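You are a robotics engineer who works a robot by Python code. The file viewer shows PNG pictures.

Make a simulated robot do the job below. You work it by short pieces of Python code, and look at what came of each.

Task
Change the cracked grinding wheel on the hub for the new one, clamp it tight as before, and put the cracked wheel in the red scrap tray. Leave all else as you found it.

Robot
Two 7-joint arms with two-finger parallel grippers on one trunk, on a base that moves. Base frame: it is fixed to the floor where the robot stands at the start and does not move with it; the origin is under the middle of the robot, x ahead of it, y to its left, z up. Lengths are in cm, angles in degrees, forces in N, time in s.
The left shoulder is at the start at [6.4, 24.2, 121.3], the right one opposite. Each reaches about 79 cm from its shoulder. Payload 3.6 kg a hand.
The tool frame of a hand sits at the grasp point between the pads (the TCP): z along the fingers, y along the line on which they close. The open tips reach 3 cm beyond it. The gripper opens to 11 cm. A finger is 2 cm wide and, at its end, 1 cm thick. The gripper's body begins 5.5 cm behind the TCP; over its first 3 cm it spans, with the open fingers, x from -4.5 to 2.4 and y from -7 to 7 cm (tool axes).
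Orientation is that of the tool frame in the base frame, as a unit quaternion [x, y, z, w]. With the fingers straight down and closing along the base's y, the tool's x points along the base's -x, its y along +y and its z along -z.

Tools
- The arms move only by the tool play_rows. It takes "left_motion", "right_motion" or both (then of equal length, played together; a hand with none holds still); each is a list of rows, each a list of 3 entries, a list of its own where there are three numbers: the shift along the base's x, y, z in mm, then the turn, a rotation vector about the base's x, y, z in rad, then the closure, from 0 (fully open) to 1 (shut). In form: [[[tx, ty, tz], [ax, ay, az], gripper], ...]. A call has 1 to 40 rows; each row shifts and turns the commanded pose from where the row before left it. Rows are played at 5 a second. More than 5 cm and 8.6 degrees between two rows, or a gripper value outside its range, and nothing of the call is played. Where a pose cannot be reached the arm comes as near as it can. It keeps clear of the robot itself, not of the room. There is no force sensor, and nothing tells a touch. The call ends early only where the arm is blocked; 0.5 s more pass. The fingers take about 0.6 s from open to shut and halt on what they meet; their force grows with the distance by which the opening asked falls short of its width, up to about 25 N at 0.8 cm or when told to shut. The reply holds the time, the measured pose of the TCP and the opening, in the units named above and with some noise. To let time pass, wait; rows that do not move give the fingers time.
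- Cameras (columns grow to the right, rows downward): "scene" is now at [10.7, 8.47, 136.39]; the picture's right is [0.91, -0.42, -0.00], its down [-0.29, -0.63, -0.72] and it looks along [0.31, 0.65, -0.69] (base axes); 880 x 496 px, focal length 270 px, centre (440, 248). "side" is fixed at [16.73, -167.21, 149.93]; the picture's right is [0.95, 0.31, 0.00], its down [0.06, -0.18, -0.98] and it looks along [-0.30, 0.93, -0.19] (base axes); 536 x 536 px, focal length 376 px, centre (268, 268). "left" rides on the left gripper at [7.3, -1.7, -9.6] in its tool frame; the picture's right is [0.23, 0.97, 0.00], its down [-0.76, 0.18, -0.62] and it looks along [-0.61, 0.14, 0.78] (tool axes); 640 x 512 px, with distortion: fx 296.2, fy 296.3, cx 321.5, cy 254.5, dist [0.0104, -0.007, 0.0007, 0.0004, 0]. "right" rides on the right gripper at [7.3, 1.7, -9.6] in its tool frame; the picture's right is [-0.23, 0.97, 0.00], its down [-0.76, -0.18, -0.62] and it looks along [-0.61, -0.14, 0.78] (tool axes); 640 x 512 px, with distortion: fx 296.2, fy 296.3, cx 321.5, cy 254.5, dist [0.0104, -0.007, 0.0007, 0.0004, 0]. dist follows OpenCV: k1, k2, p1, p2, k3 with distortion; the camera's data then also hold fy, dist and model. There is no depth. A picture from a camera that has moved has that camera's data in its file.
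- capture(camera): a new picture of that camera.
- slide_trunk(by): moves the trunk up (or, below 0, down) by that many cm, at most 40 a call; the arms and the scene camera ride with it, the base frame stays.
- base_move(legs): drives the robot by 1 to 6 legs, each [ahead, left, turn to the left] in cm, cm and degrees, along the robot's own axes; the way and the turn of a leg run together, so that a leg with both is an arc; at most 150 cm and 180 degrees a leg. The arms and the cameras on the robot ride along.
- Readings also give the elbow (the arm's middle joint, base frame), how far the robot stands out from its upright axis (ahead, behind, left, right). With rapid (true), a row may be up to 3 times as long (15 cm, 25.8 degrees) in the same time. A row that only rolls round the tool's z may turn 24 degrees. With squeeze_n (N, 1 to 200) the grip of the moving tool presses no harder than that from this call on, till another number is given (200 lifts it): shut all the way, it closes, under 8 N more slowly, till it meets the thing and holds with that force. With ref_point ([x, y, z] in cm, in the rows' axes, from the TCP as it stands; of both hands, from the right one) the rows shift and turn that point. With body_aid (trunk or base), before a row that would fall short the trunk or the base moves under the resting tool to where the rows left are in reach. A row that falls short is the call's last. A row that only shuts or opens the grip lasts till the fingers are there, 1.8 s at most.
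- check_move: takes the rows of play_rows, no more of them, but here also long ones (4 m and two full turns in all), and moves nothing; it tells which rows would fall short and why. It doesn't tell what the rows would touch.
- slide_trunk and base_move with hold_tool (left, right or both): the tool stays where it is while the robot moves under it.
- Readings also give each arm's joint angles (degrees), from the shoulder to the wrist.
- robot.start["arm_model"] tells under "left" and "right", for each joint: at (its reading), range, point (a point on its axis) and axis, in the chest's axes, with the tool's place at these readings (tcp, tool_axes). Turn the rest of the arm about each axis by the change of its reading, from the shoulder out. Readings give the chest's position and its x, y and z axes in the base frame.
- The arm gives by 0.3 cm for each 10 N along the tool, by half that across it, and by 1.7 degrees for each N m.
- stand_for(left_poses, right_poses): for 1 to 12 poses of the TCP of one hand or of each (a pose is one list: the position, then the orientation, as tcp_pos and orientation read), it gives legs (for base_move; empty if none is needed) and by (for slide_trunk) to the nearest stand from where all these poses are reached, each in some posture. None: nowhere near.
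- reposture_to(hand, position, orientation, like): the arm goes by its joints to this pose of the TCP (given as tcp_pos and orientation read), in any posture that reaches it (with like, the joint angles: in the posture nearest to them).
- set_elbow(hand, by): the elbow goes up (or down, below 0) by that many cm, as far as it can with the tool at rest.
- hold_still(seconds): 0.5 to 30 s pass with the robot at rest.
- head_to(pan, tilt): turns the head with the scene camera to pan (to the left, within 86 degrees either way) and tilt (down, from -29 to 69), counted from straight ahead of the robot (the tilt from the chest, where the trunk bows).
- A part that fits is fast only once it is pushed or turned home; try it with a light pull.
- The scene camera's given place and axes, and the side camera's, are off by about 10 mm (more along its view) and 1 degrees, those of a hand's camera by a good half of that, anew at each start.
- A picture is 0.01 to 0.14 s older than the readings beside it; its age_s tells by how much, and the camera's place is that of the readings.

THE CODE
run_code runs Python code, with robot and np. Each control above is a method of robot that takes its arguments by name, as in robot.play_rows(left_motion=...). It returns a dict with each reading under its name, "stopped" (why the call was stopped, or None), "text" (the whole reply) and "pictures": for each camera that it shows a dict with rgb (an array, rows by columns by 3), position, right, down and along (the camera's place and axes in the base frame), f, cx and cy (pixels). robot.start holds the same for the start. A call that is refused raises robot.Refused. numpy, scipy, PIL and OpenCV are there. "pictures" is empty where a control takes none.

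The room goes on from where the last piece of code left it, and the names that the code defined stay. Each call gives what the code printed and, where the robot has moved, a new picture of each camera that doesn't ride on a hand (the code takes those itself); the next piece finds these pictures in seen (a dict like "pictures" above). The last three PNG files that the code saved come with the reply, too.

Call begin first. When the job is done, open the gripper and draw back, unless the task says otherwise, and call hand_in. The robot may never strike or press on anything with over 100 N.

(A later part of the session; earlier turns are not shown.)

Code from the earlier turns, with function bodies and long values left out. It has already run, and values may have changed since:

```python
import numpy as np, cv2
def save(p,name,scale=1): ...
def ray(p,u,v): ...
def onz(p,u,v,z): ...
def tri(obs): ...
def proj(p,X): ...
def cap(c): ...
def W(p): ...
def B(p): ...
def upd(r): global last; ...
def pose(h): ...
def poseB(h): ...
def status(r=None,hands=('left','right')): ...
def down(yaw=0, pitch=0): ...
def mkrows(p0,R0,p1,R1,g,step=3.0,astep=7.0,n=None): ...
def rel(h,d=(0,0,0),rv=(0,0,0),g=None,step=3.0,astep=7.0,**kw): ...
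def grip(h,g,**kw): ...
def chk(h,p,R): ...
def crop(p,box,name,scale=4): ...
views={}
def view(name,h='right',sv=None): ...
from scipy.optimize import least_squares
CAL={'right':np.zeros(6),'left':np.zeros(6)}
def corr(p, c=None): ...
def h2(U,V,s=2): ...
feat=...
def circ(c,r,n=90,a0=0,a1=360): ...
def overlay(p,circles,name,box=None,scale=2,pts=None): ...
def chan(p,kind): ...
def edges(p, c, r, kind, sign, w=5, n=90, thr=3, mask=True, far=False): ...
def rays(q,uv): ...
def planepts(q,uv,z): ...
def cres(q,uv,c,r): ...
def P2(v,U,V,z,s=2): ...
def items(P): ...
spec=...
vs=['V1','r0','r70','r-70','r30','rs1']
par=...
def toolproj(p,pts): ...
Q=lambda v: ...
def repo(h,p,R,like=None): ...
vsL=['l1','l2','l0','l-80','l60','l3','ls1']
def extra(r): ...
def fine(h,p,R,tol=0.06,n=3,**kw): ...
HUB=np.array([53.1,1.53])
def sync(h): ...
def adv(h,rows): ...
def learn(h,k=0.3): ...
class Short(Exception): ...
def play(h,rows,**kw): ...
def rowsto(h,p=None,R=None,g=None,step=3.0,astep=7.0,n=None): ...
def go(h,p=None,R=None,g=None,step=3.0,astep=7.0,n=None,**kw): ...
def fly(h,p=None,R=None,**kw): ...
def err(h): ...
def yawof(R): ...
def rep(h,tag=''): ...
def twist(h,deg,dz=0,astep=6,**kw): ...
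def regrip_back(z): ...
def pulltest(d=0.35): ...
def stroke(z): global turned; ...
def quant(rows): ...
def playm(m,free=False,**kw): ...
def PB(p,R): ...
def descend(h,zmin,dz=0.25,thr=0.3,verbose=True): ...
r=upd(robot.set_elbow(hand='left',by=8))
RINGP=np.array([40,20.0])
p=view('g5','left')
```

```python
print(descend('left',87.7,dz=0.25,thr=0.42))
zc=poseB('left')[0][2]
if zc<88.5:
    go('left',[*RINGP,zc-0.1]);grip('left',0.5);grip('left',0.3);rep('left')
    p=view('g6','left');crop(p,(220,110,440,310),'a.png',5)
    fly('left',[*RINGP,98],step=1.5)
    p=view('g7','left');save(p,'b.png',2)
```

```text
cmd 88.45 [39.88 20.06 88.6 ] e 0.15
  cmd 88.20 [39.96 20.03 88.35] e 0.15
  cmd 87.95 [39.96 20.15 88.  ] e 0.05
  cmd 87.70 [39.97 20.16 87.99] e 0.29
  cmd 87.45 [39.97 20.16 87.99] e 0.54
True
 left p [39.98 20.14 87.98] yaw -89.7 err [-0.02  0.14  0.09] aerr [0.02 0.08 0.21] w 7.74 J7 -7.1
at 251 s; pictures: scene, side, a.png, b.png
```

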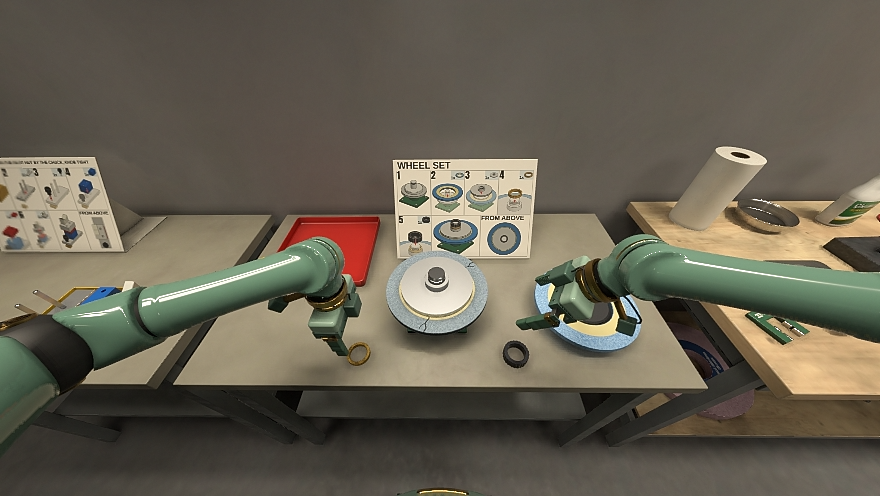

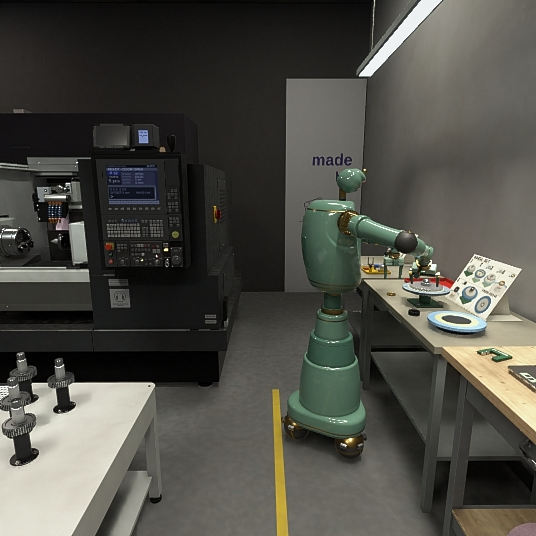

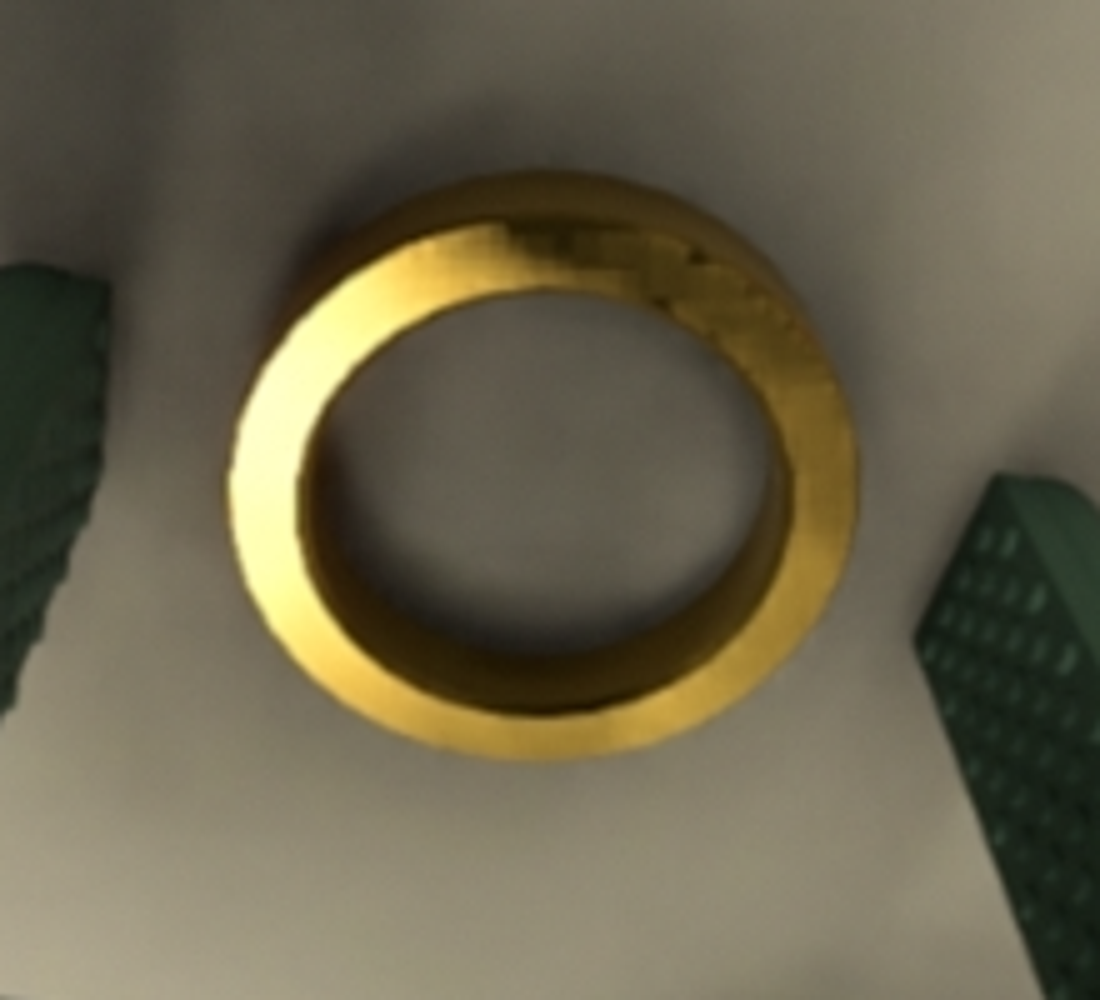

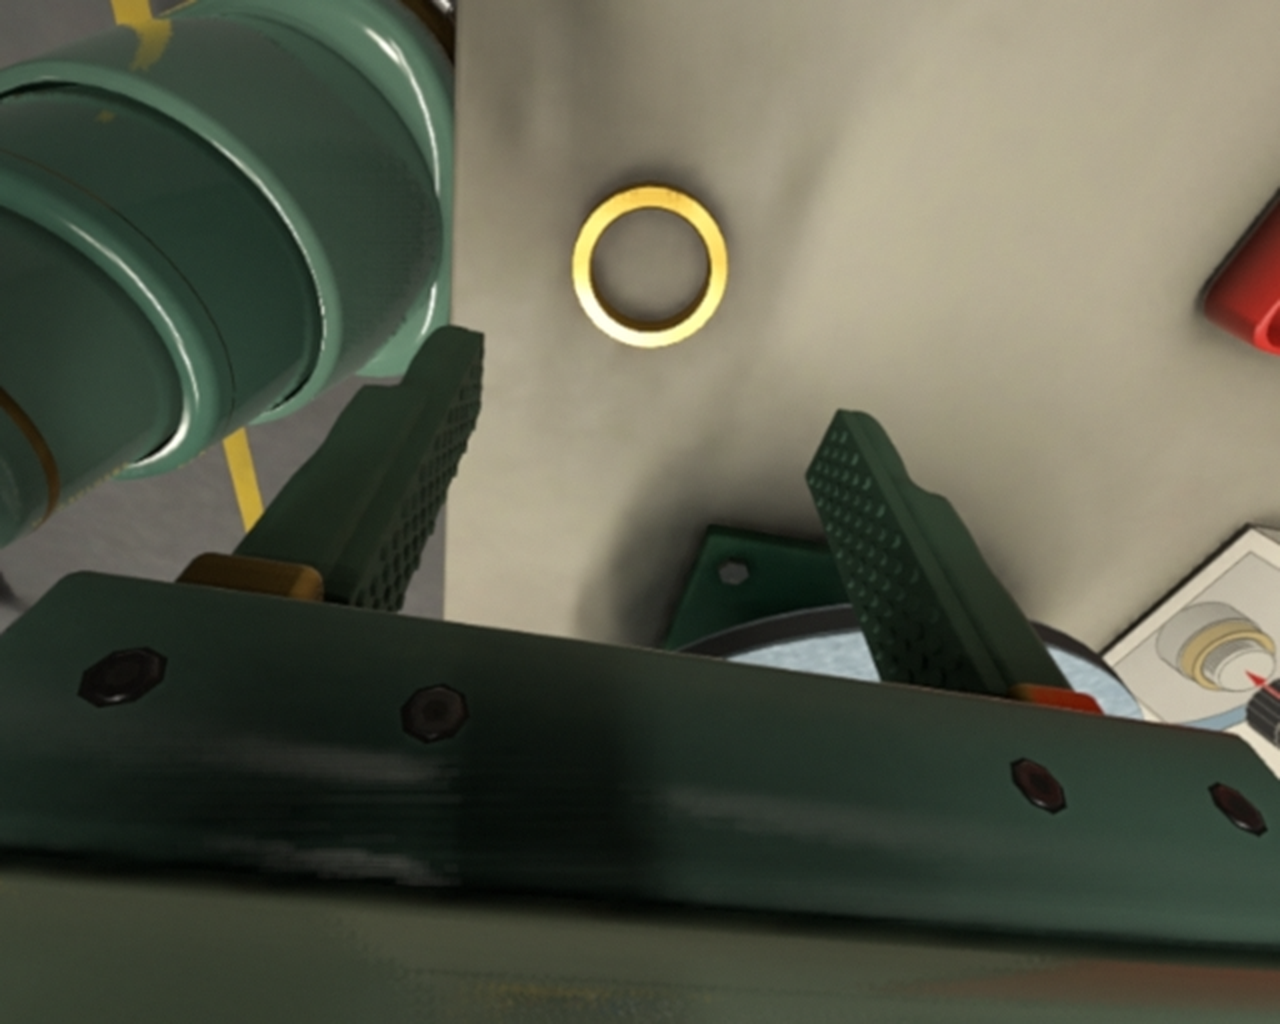

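```python
tips={'right':('r0',5.475,[((1,1),(864,357)),((-1,1),(864,425)),((1,-1),(416,448)),((-1,-1),(446,502))]),
      'left':('l0',5.5,[((1,1),(905,424)),((-1,1),(868,488)),((1,-1),(403,316)),((-1,-1),(405,397))])}
allv=vs+['rn1','n0','n2']+vsL+['g0']
feat['A']['ls1']=(387,274);feat['Bc']['l0']=(449,340)
feat['A']['n0']=(273,241);feat['Bc']['n0']=(771,567);feat['A']['n2']=(299,89);feat['Bc']['n2']=(688,587)
I=items(par);E=[]
for v in allv:
    for k,(kind,sg,far) in spec.items():
        if k=='f': continue
        if v in('n0','n2','g0') and k!='b': continue
        if v=='rn1' and k in('w','b'): continue
        e=edges(views[v],np.array(I[k][0]),I[k][1],kind,sg,w=3,far=far and not (k=='w' and v in('r0','r70','r-70','l0','l-80','l60')),thr=4)
        if len(e)>6:E.append((v,k,e))
pk2=['wx','wy','wz','wr','br','nx','ny','nz','nr','nbr','nir']
def res(x):
    C={'right':x[:6],'left':x[6:12]};hw=x[12];P=dict(par);P.update(zip(pk2,x[13:13+len(pk2)]));I=items(P);dv=x[13+len(pk2):].reshape(-1,6)
    out=[x[:3]/0.7,x[3:6]/0.01,x[6:9]/0.7,x[9:12]/0.01,(dv[:,:3]/0.06).ravel(),(dv[:,3:]/0.002).ravel()]
    Q={v:corr(views[v],C[views[v]['hand']]+dv[i]) for i,v in enumerate(allv)}
    for v,k,e in E: out.append(cres(Q[v],e,np.array(I[k][0]),I[k][1])/1.5)
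    for k in ['A','Bc']:
        X,_=tri([(Q[v],*h2(*uv)) for v,uv in feat[k].items()]);X[2]=P['wz']
        for v,uv in feat[k].items(): out.append((proj(Q[v],X)[0]-h2(*uv))/0.7)
    for h,(v,w,L) in tips.items():
        tp,tR=views[v]['tcp'];q=corr(views[v],C[h])
        for (sx,sy),uv in L: out.append((proj(q,B(tp+tR.apply([sx*hw,sy*w,3.0])))[0]-h2(*uv))/0.5)
    return np.concatenate(out)
s=least_squares(res,np.concatenate([CAL['right'],CAL['left'],[0.95],[par[k] for k in pk2],np.zeros(6*len(allv))]),loss='soft_l1',f_scale=2,max_nfev=12)
print(s.x[:3],np.degrees(s.x[3:6]),s.x[6:9],np.degrees(s.x[9:12]),s.x[12],dict(zip(pk2,np.round(s.x[13:13+len(pk2)],2))),np.sqrt(np.mean(s.fun**2)),s.fun[-16:])
print(s.x[13+len(pk2):].reshape(-1,6)*[1,1,1,57,57,57])
```

```text
[-0.06 -0.31 -0.26] [-0.05  0.71 -0.17] [-0.31  0.32  1.31] [-0.11  0.09  0.05] 0.9147051269793247 {'wx': np.float64(53.12), 'wy': np.float64(1.5), 'wz': np.float64(94.6), 'wr': np.float64(12.39), 'br': np.float64(9.32), 'nx': np.float64(52.33), 'ny': np.float64(-36.37), 'nz': np.float64(89.05), 'nr': np.float64(12.42), 'nbr': np.float64(9.24), 'nir': np.float64(6.46)} 0.4690559344118103 [-2.26 -0.15 -2.73 -0.04  1.65 -0.79  2.04  0.9   0.2   0.63  0.21  0.02
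  0.21  1.32 -0.01  0.61]
[[ 0.01 -0.02  0.05  0.02 -0.01  0.04]
 [ 0.01 -0.04 -0.03  0.03 -0.02  0.04]
 [-0.02 -0.02 -0.03  0.04 -0.03 -0.01]
 [ 0.02 -0.02 -0.03  0.06  0.02  0.05]
 [-0.03  0.   -0.01 -0.01 -0.01 -0.04]
 [-0.03  0.02  0.   -0.   -0.1  -0.08]
 [ 0.04 -0.05 -0.09  0.03  0.1   0.01]
 [ 0.09  0.09 -0.15 -0.08  0.11  0.01]
 [ 0.04  0.08 -0.13 -0.07  0.05  0.04]
 [-0.06 -0.01 -0.03  0.07 -0.14 -0.02]
 [ 0.   -0.02  0.    0.04  0.01  0.05]
 [-0.02 -0.07 -0.02  0.05 -0.03  0.02]
 [ 0.05 -0.02 -0.08 -0.05  0.03  0.07]
 [-0.04 -0.13 -0.02  0.14 -0.05 -0.02]
 [-0.02 -0.05  0.02  0.05 -0.03 -0.  ]
 [-0.02 -0.08 -0.   -0.05  0.08 -0.04]
 [ 0.01 -0.12  0.04  0.12 -0.   -0.01]]
at 251 s; pictures: none, as the robot has not moved
```

```python
CAL['right']=s.x[:6].copy();CAL['left']=s.x[6:12].copy();par.update(zip(pk2,s.x[13:13+len(pk2)]))
fly('left',[44,15,107],down(-80));fly('left',[*HUB,106],down(-70));status(hands=['left'])
fly('left',[*HUB,101],step=1.5);go('left',[*HUB,99.7],step=0.5);rep('left')
print(descend('left',98.2,dz=0.25,thr=0.42))
p=view('f1','left');crop(p,(200,80,460,310),'a.png',4)
p=view('f1r','right');crop(p,(280,190,440,330),'b.png',7)
```

```text
left B [ 52.98   1.71 105.92] x [-0.34  0.94  0.01] y [0.94 0.34 0.  ] z [-0.    0.01 -1.  ] w 7.74 J [75.8, 4.6, -76.5, 61.3, 106.2, -112.9, 21.4] elb [ 33.96  23.56 124.88]
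t 254.5 stopped None chest [  1.76  -0.32 133.48]
 left p [52.98  1.54 99.78] yaw -70.1 err [-0.12  0.02  0.08] aerr [ 0.15 -0.   -0.04] w 7.74 J7 13.8
  cmd 99.45 [53.18  1.45 99.45] e -0.00
  cmd 99.20 [53.24  1.51 99.3 ] e 0.10
  cmd 98.95 [53.24  1.48 99.08] e 0.13
  cmd 98.70 [53.24  1.48 99.07] e 0.37
  cmd 98.45 [53.23  1.49 99.07] e 0.62
True
at 261 s; pictures: scene, side, a.png, b.png
```

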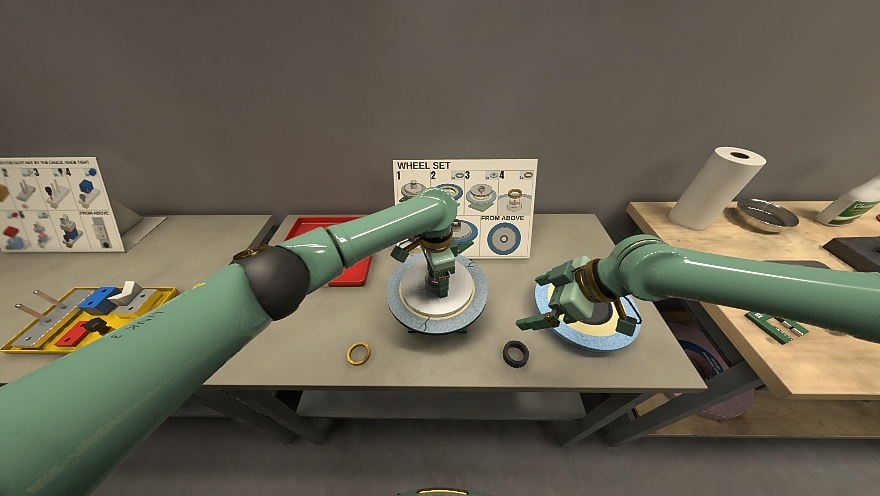

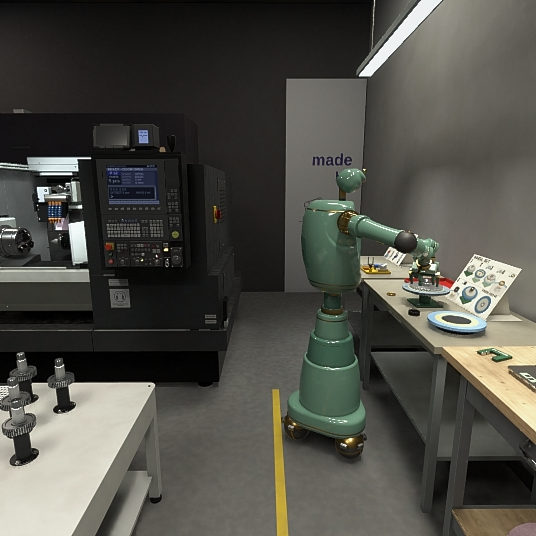

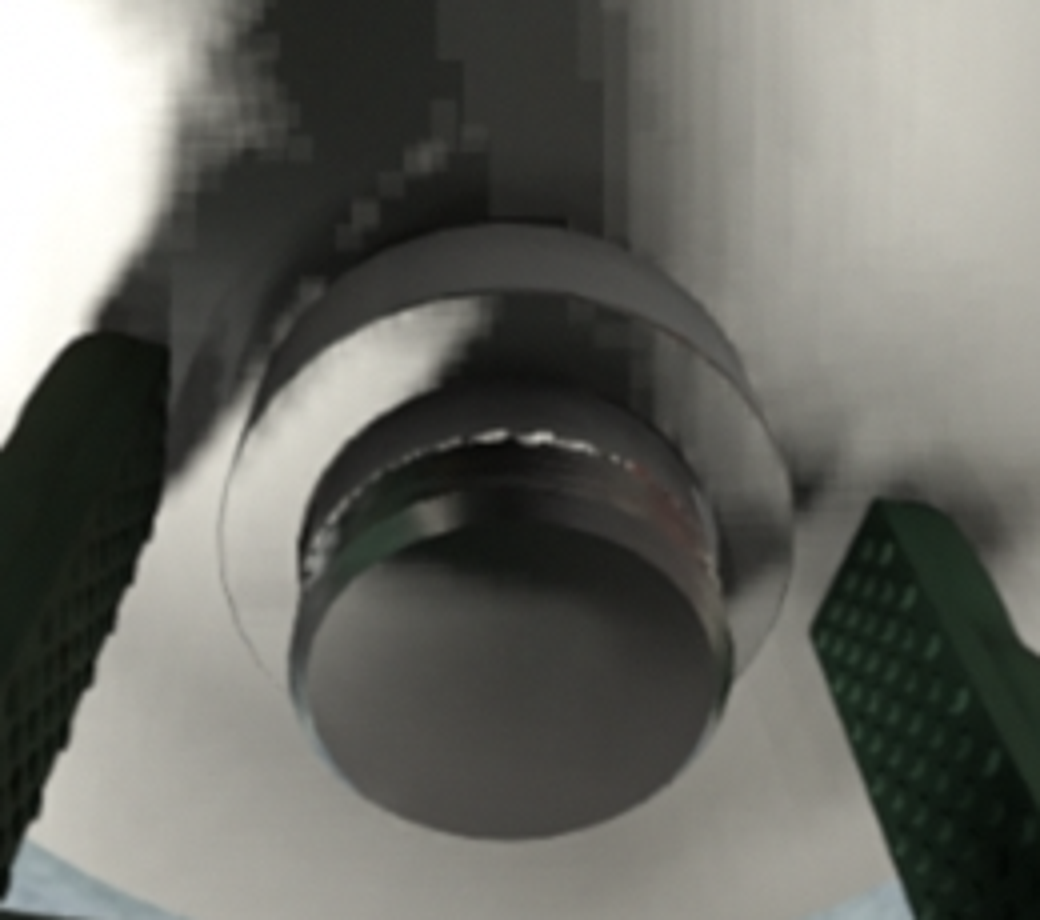

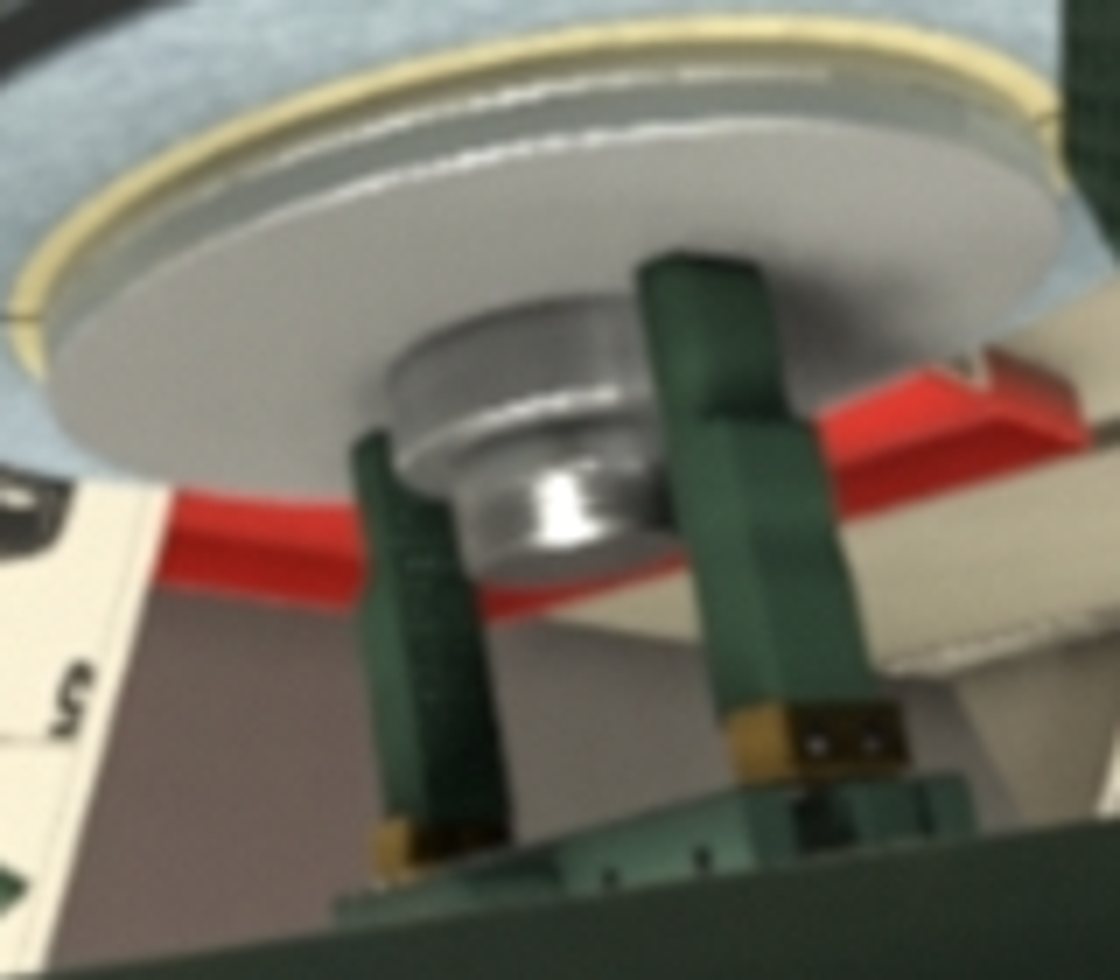

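```python
go('left',[53.05,1.53,99.2],step=0.4);rep('left')
grip('left',0.43);grip('left',1.0);rep('left','shut')
p=view('f2','left');crop(p,(200,80,460,310),'a.png',4)
for i in range(4):
    rel('left',(0,0,0.4),step=0.2);rep('left')
p=view('f3','left');crop(p,(200,80,460,310),'b.png',4)
p=view('f3r','right');crop(p,(240,140,480,330),'c.png',5)
```

```text
left p [53.13  1.49 99.33] yaw -70.2 err [ 0.08 -0.04  0.13] aerr [-0.01 -0.   -0.14] w 7.74 J7 13.1
shut left p [53.13  1.47 99.3 ] yaw -70.2 err [ 0.08 -0.06  0.1 ] aerr [-0.02  0.16 -0.14] w 5.73 J7 12.9
 left p [53.12  1.47 99.3 ] yaw -70.2 err [ 0.07 -0.06 -0.3 ] aerr [-0.02  0.16 -0.14] w 5.73 J7 13.2
 left p [53.07  1.48 99.62] yaw -70.1 err [ 0.02 -0.05 -0.38] aerr [-0.1   0.24 -0.04] w 5.73 J7 13.7
 left p [ 53.     1.46 100.18] yaw -70.0 err [-0.05 -0.07 -0.22] aerr [-0.02  0.16  0.06] w 5.73 J7 14.4
 left p [ 53.07   1.51 100.56] yaw -70.0 err [ 0.02 -0.02 -0.24] aerr [-0.1   0.24  0.06] w 5.73 J7 14.9
at 268 s; pictures: scene, side, a.png, b.png, c.png
```

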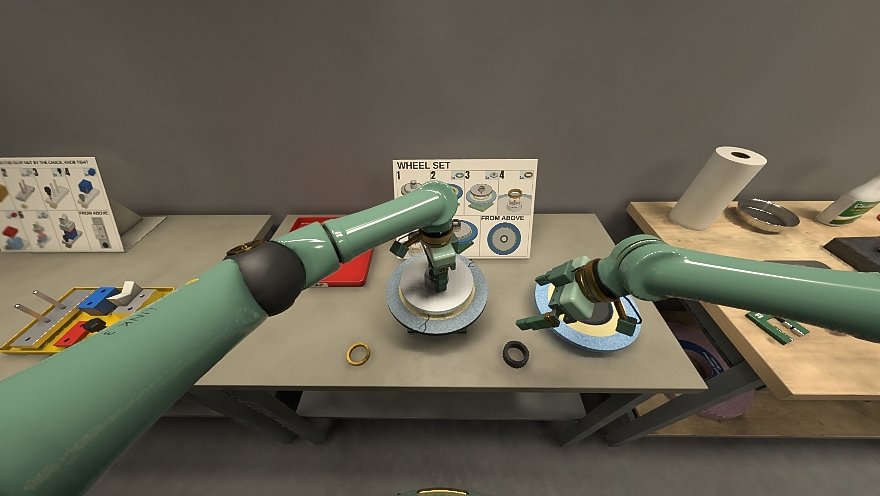

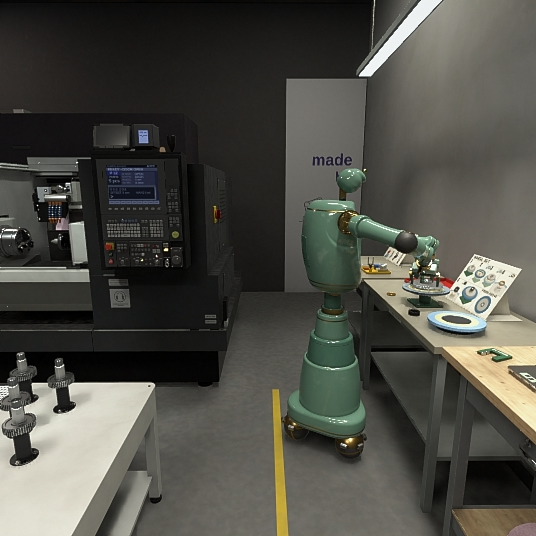

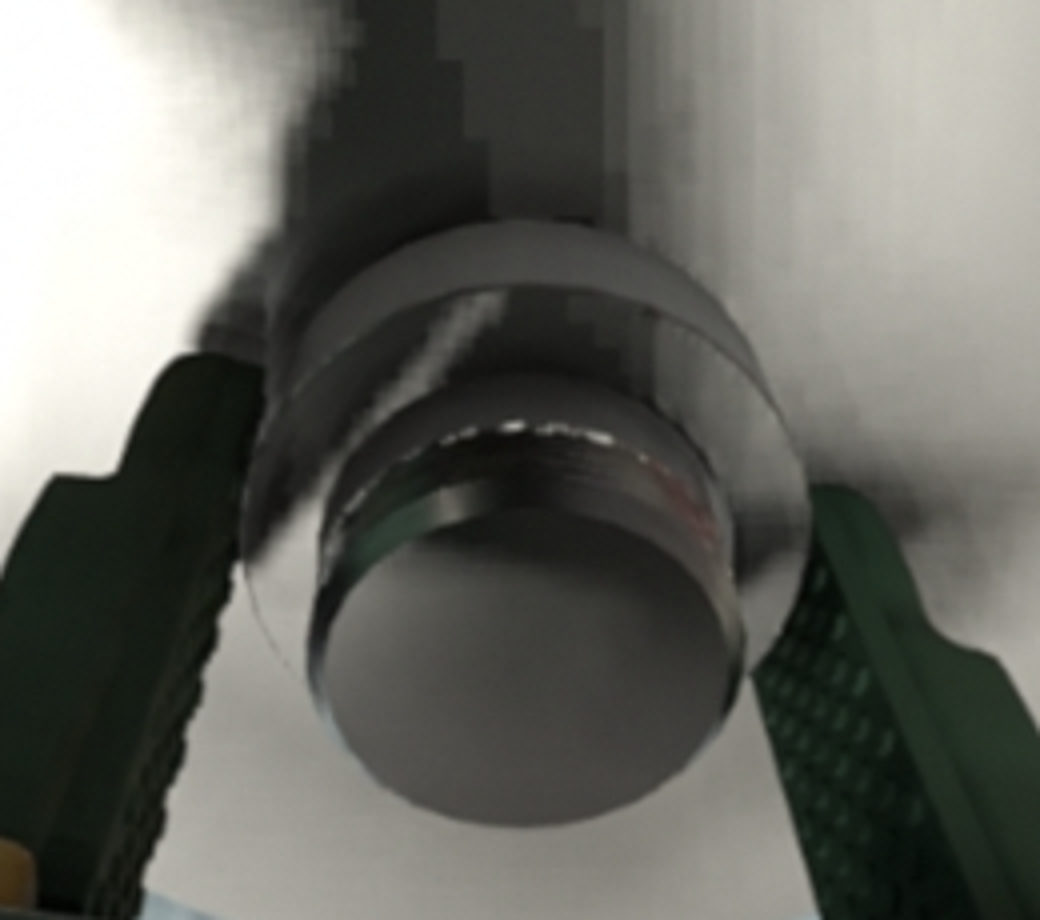

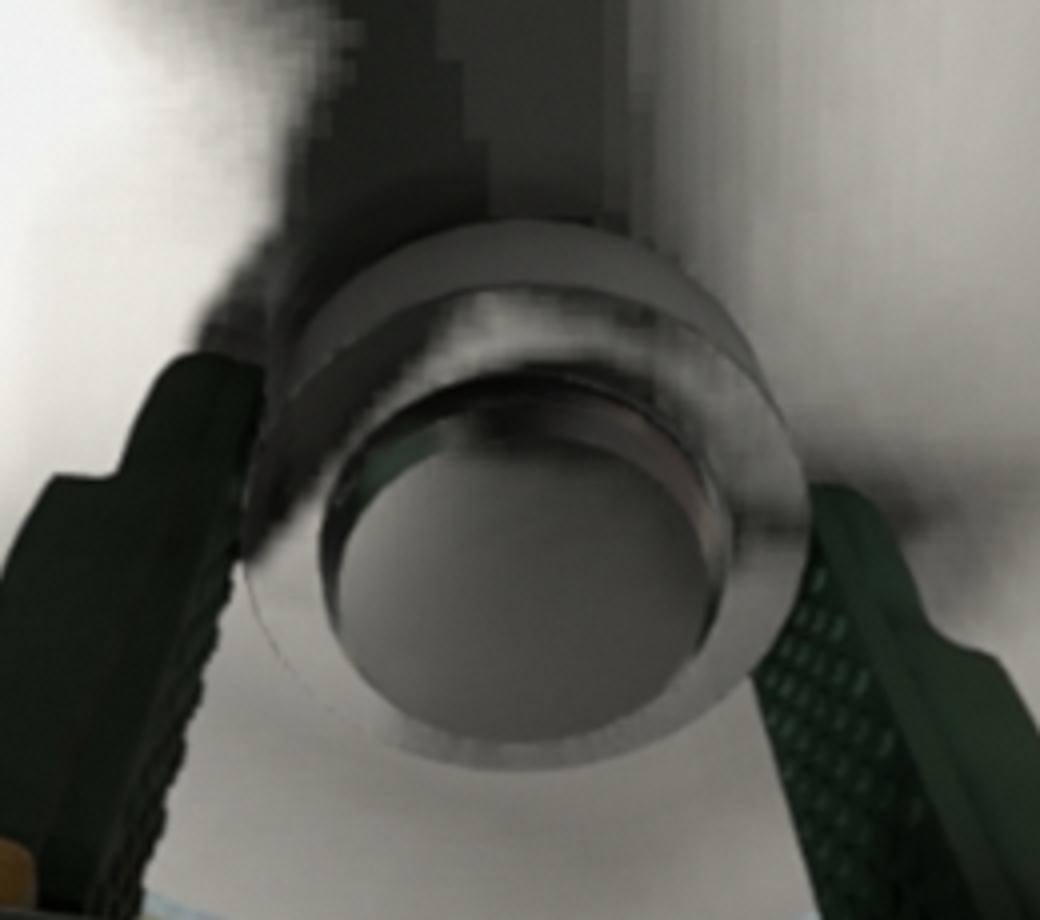

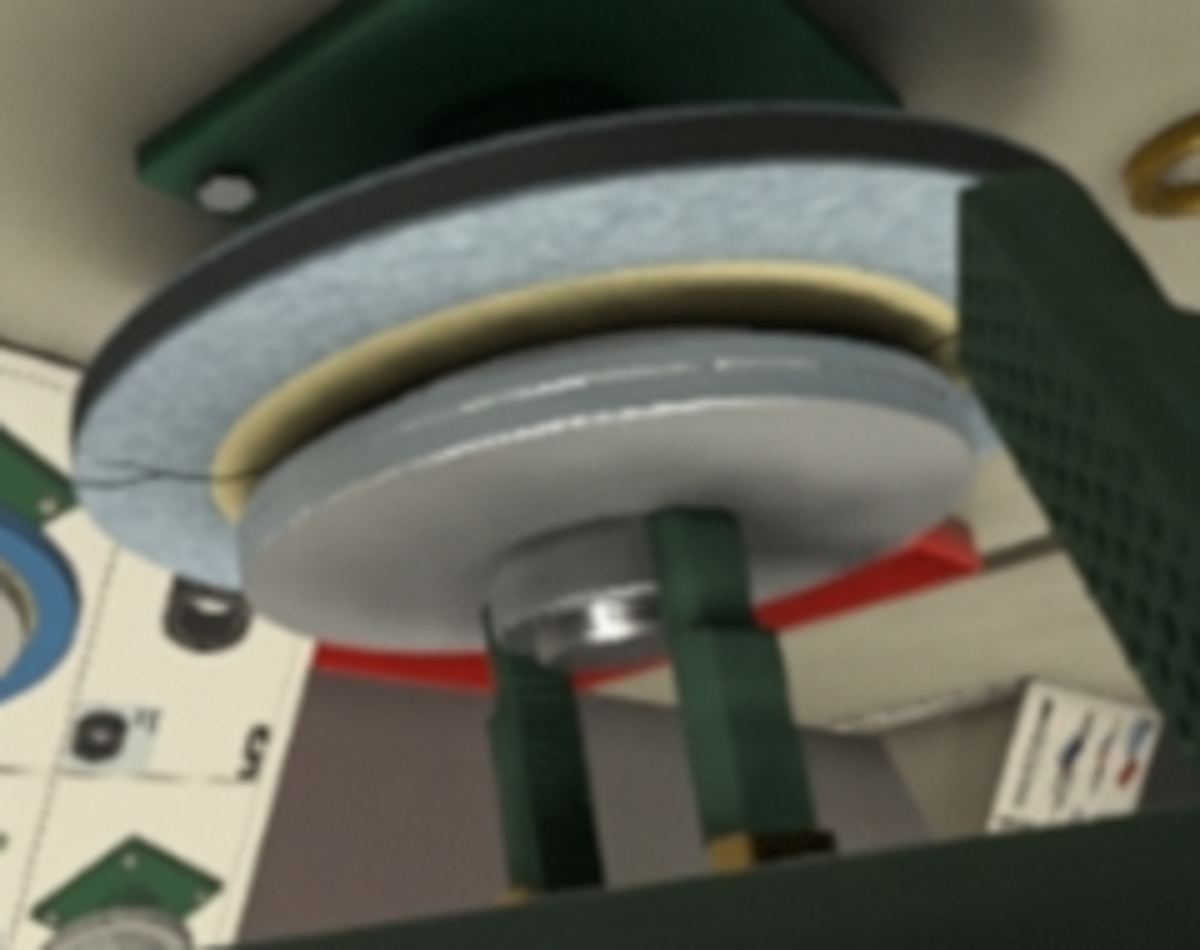

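```python
FLP=np.array([46,37.0])
for i in range(4):
    rel('left',(0,0,1.0),step=0.3);rep('left')
rel('left',(0,0,2.0),step=0.7);rep('left')
p=view('f4r','right');crop(p,(240,140,480,350),'a.png',5)
p=view('f4','left');crop(p,(200,80,460,310),'b.png',4)
go('left',[*FLP,106],down(-70),step=2);rep('left');status(hands=['left'])
go('left',[*FLP,93],step=1.5);go('left',[*FLP,90.6],step=0.6);rep('left')
print(descend('left',88.5,dz=0.25,thr=0.25))
p=view('f5','left');save(p,'c.png',2)
```

```text
left p [ 53.1    1.44 101.76] yaw -70.0 err [ 0.05 -0.09 -0.04] aerr [-0.1   0.24  0.06] w 5.73 J7 16.5
 left p [ 53.07   1.42 102.8 ] yaw -70.0 err [ 0.02 -0.12 -0.  ] aerr [-0.1   0.24  0.06] w 5.73 J7 17.9
 left p [ 53.04   1.49 103.76] yaw -70.0 err [-0.01 -0.04 -0.04] aerr [-0.1   0.24  0.06] w 5.73 J7 18.9
 left p [ 53.17   1.5  104.85] yaw -70.0 err [ 0.12 -0.03  0.05] aerr [-0.02  0.16  0.11] w 5.73 J7 20.0
 left p [ 53.24   1.31 106.96] yaw -70.0 err [ 0.19 -0.22  0.16] aerr [-0.1   0.24  0.11] w 5.73 J7 22.2
 left p [ 46.2   37.13 105.9 ] yaw -70.1 err [ 0.2   0.13 -0.1 ] aerr [ 0.08  0.24 -0.1 ] w 5.73 J7 -3.5
left B [ 46.2   37.13 105.9 ] x [-0.34  0.94  0.  ] y [ 0.94  0.34 -0.  ] z [-0.  0. -1.] w 5.73 J [64.2, 60.4, -66.1, 94.5, 111.4, -109.3, -3.5] elb [ 20.06  49.55 125.74]
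t 278.6 stopped None chest [  1.89  -0.23 133.38]
 left p [46.1  37.02 90.73] yaw -70.1 err [0.1  0.03 0.13] aerr [-0.08  0.07 -0.1 ] w 5.73 J7 -18.7
  cmd 90.35 [46.07 36.93 90.44] e 0.09
  cmd 90.10 [46.01 36.96 90.14] e 0.04
  cmd 89.85 [46.13 37.02 90.02] e 0.17
  cmd 89.60 [46.02 36.87 89.58] e -0.02
  cmd 89.35 [46.2  36.98 89.61] e 0.26
True
at 286 s; pictures: scene, side, a.png, b.png, c.png
```

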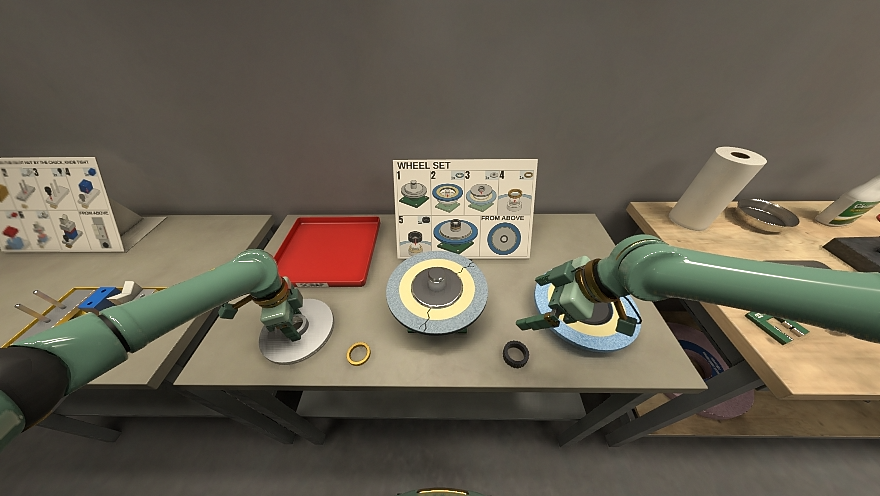

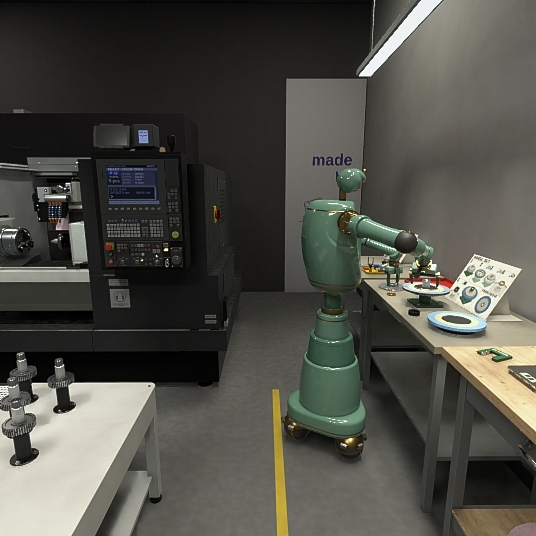

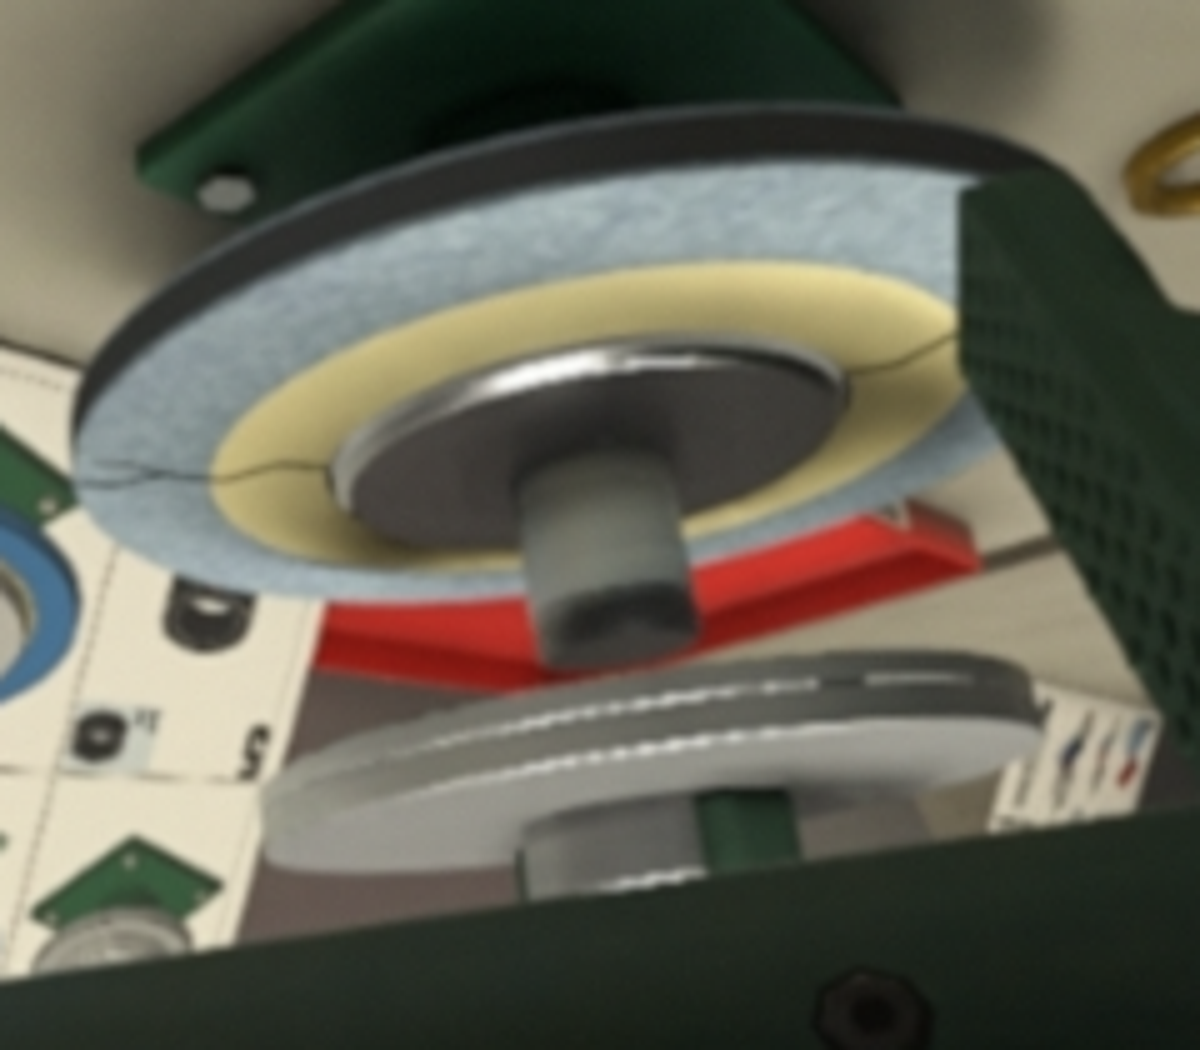

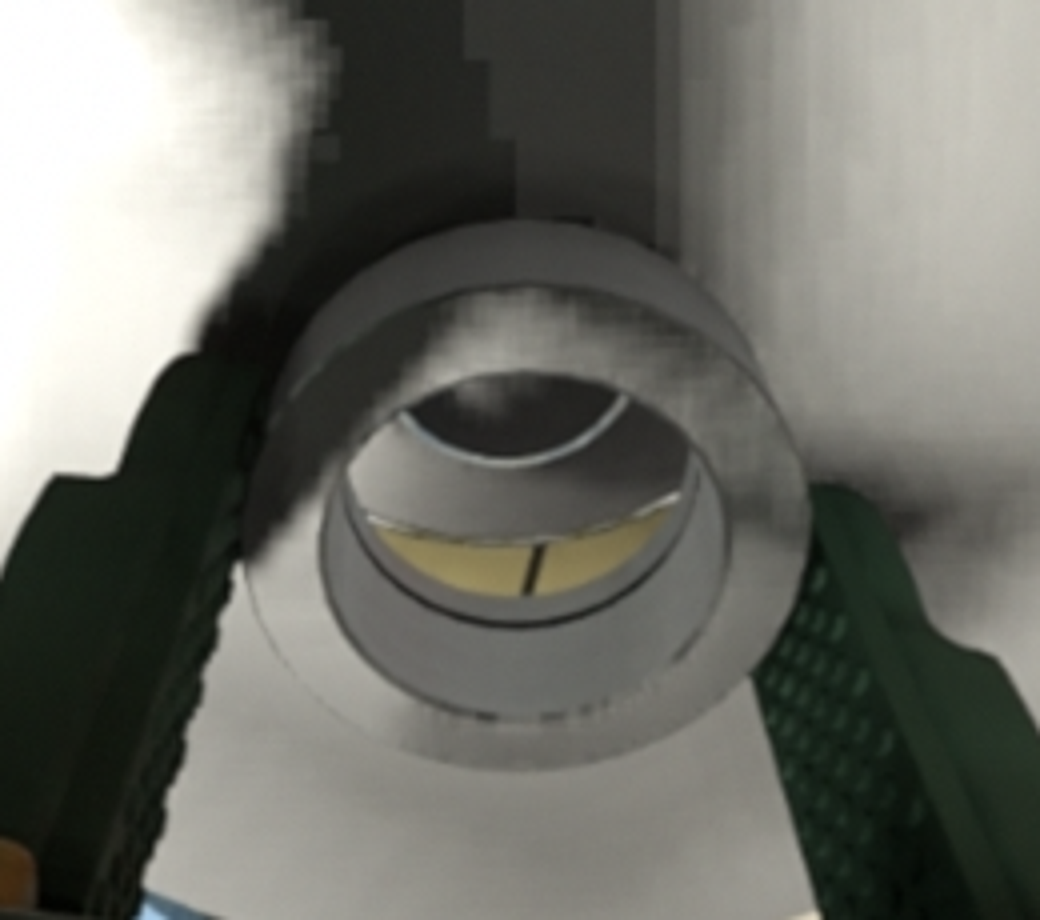

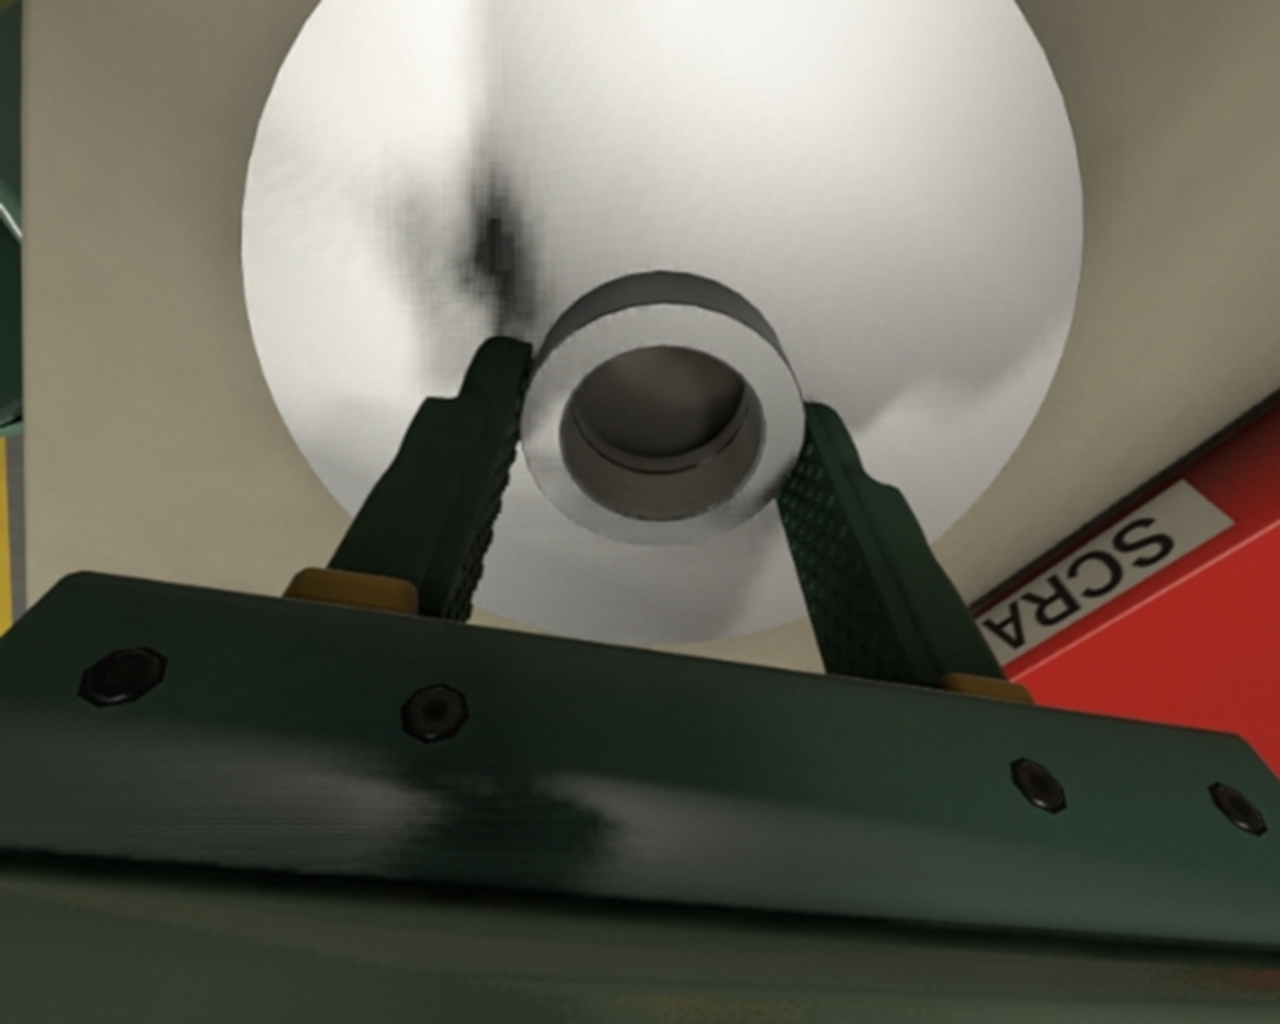

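```python
print(descend('left',88.8,dz=0.2,thr=0.42))
zc=poseB('left')[0][2];FLZ=zc
go('left',[*FLP,zc-0.15]);grip('left',0.46);grip('left',0.25);rep('left');FLpose=poseB('left')
p=view('f6','left');crop(p,(200,80,460,310),'a.png',4)
fly('left',[*FLP,94],step=1.0);fly('left',[*FLP,104],g=0)
p=view('f7','left');save(p,'b.png',2)
fly('left',[52,16,108],down(-90,15));status()
p=view('w1','left');save(p,'c.png',2)
```

```text
cmd 89.15 [46.06 36.96 89.55] e 0.40
  cmd 88.95 [46.05 36.97 89.53] e 0.58
True
 left p [45.93 37.02 89.49] yaw -70.1 err [-0.07  0.03  0.11] aerr [ 0.09 -0.09 -0.1 ] w 8.22 J7 -20.4
left B [ 51.91  15.86 108.15] x [-0.01  0.97 -0.26] y [ 1.    0.01 -0.  ] z [-0.   -0.26 -0.97] w 11.01 J [68.5, 33.3, -64.5, 83.5, 113.3, -107.0, -10.8] elb [ 29.69  38.95 123.06]
right B [ 43.11 -19.16 103.97] x [-0.41 -0.71 -0.57] y [-0.86  0.5  -0.  ] z [ 0.29  0.49 -0.82] w 10.99 J [76.2, 61.0, -96.6, 116.4, 86.6, -46.6, 9.3] elb [ 20.75 -50.23 128.31]
t 294.5 stopped None chest [  1.82  -0.26 133.32]
at 295 s; pictures: scene, side, a.png, b.png, c.png
```

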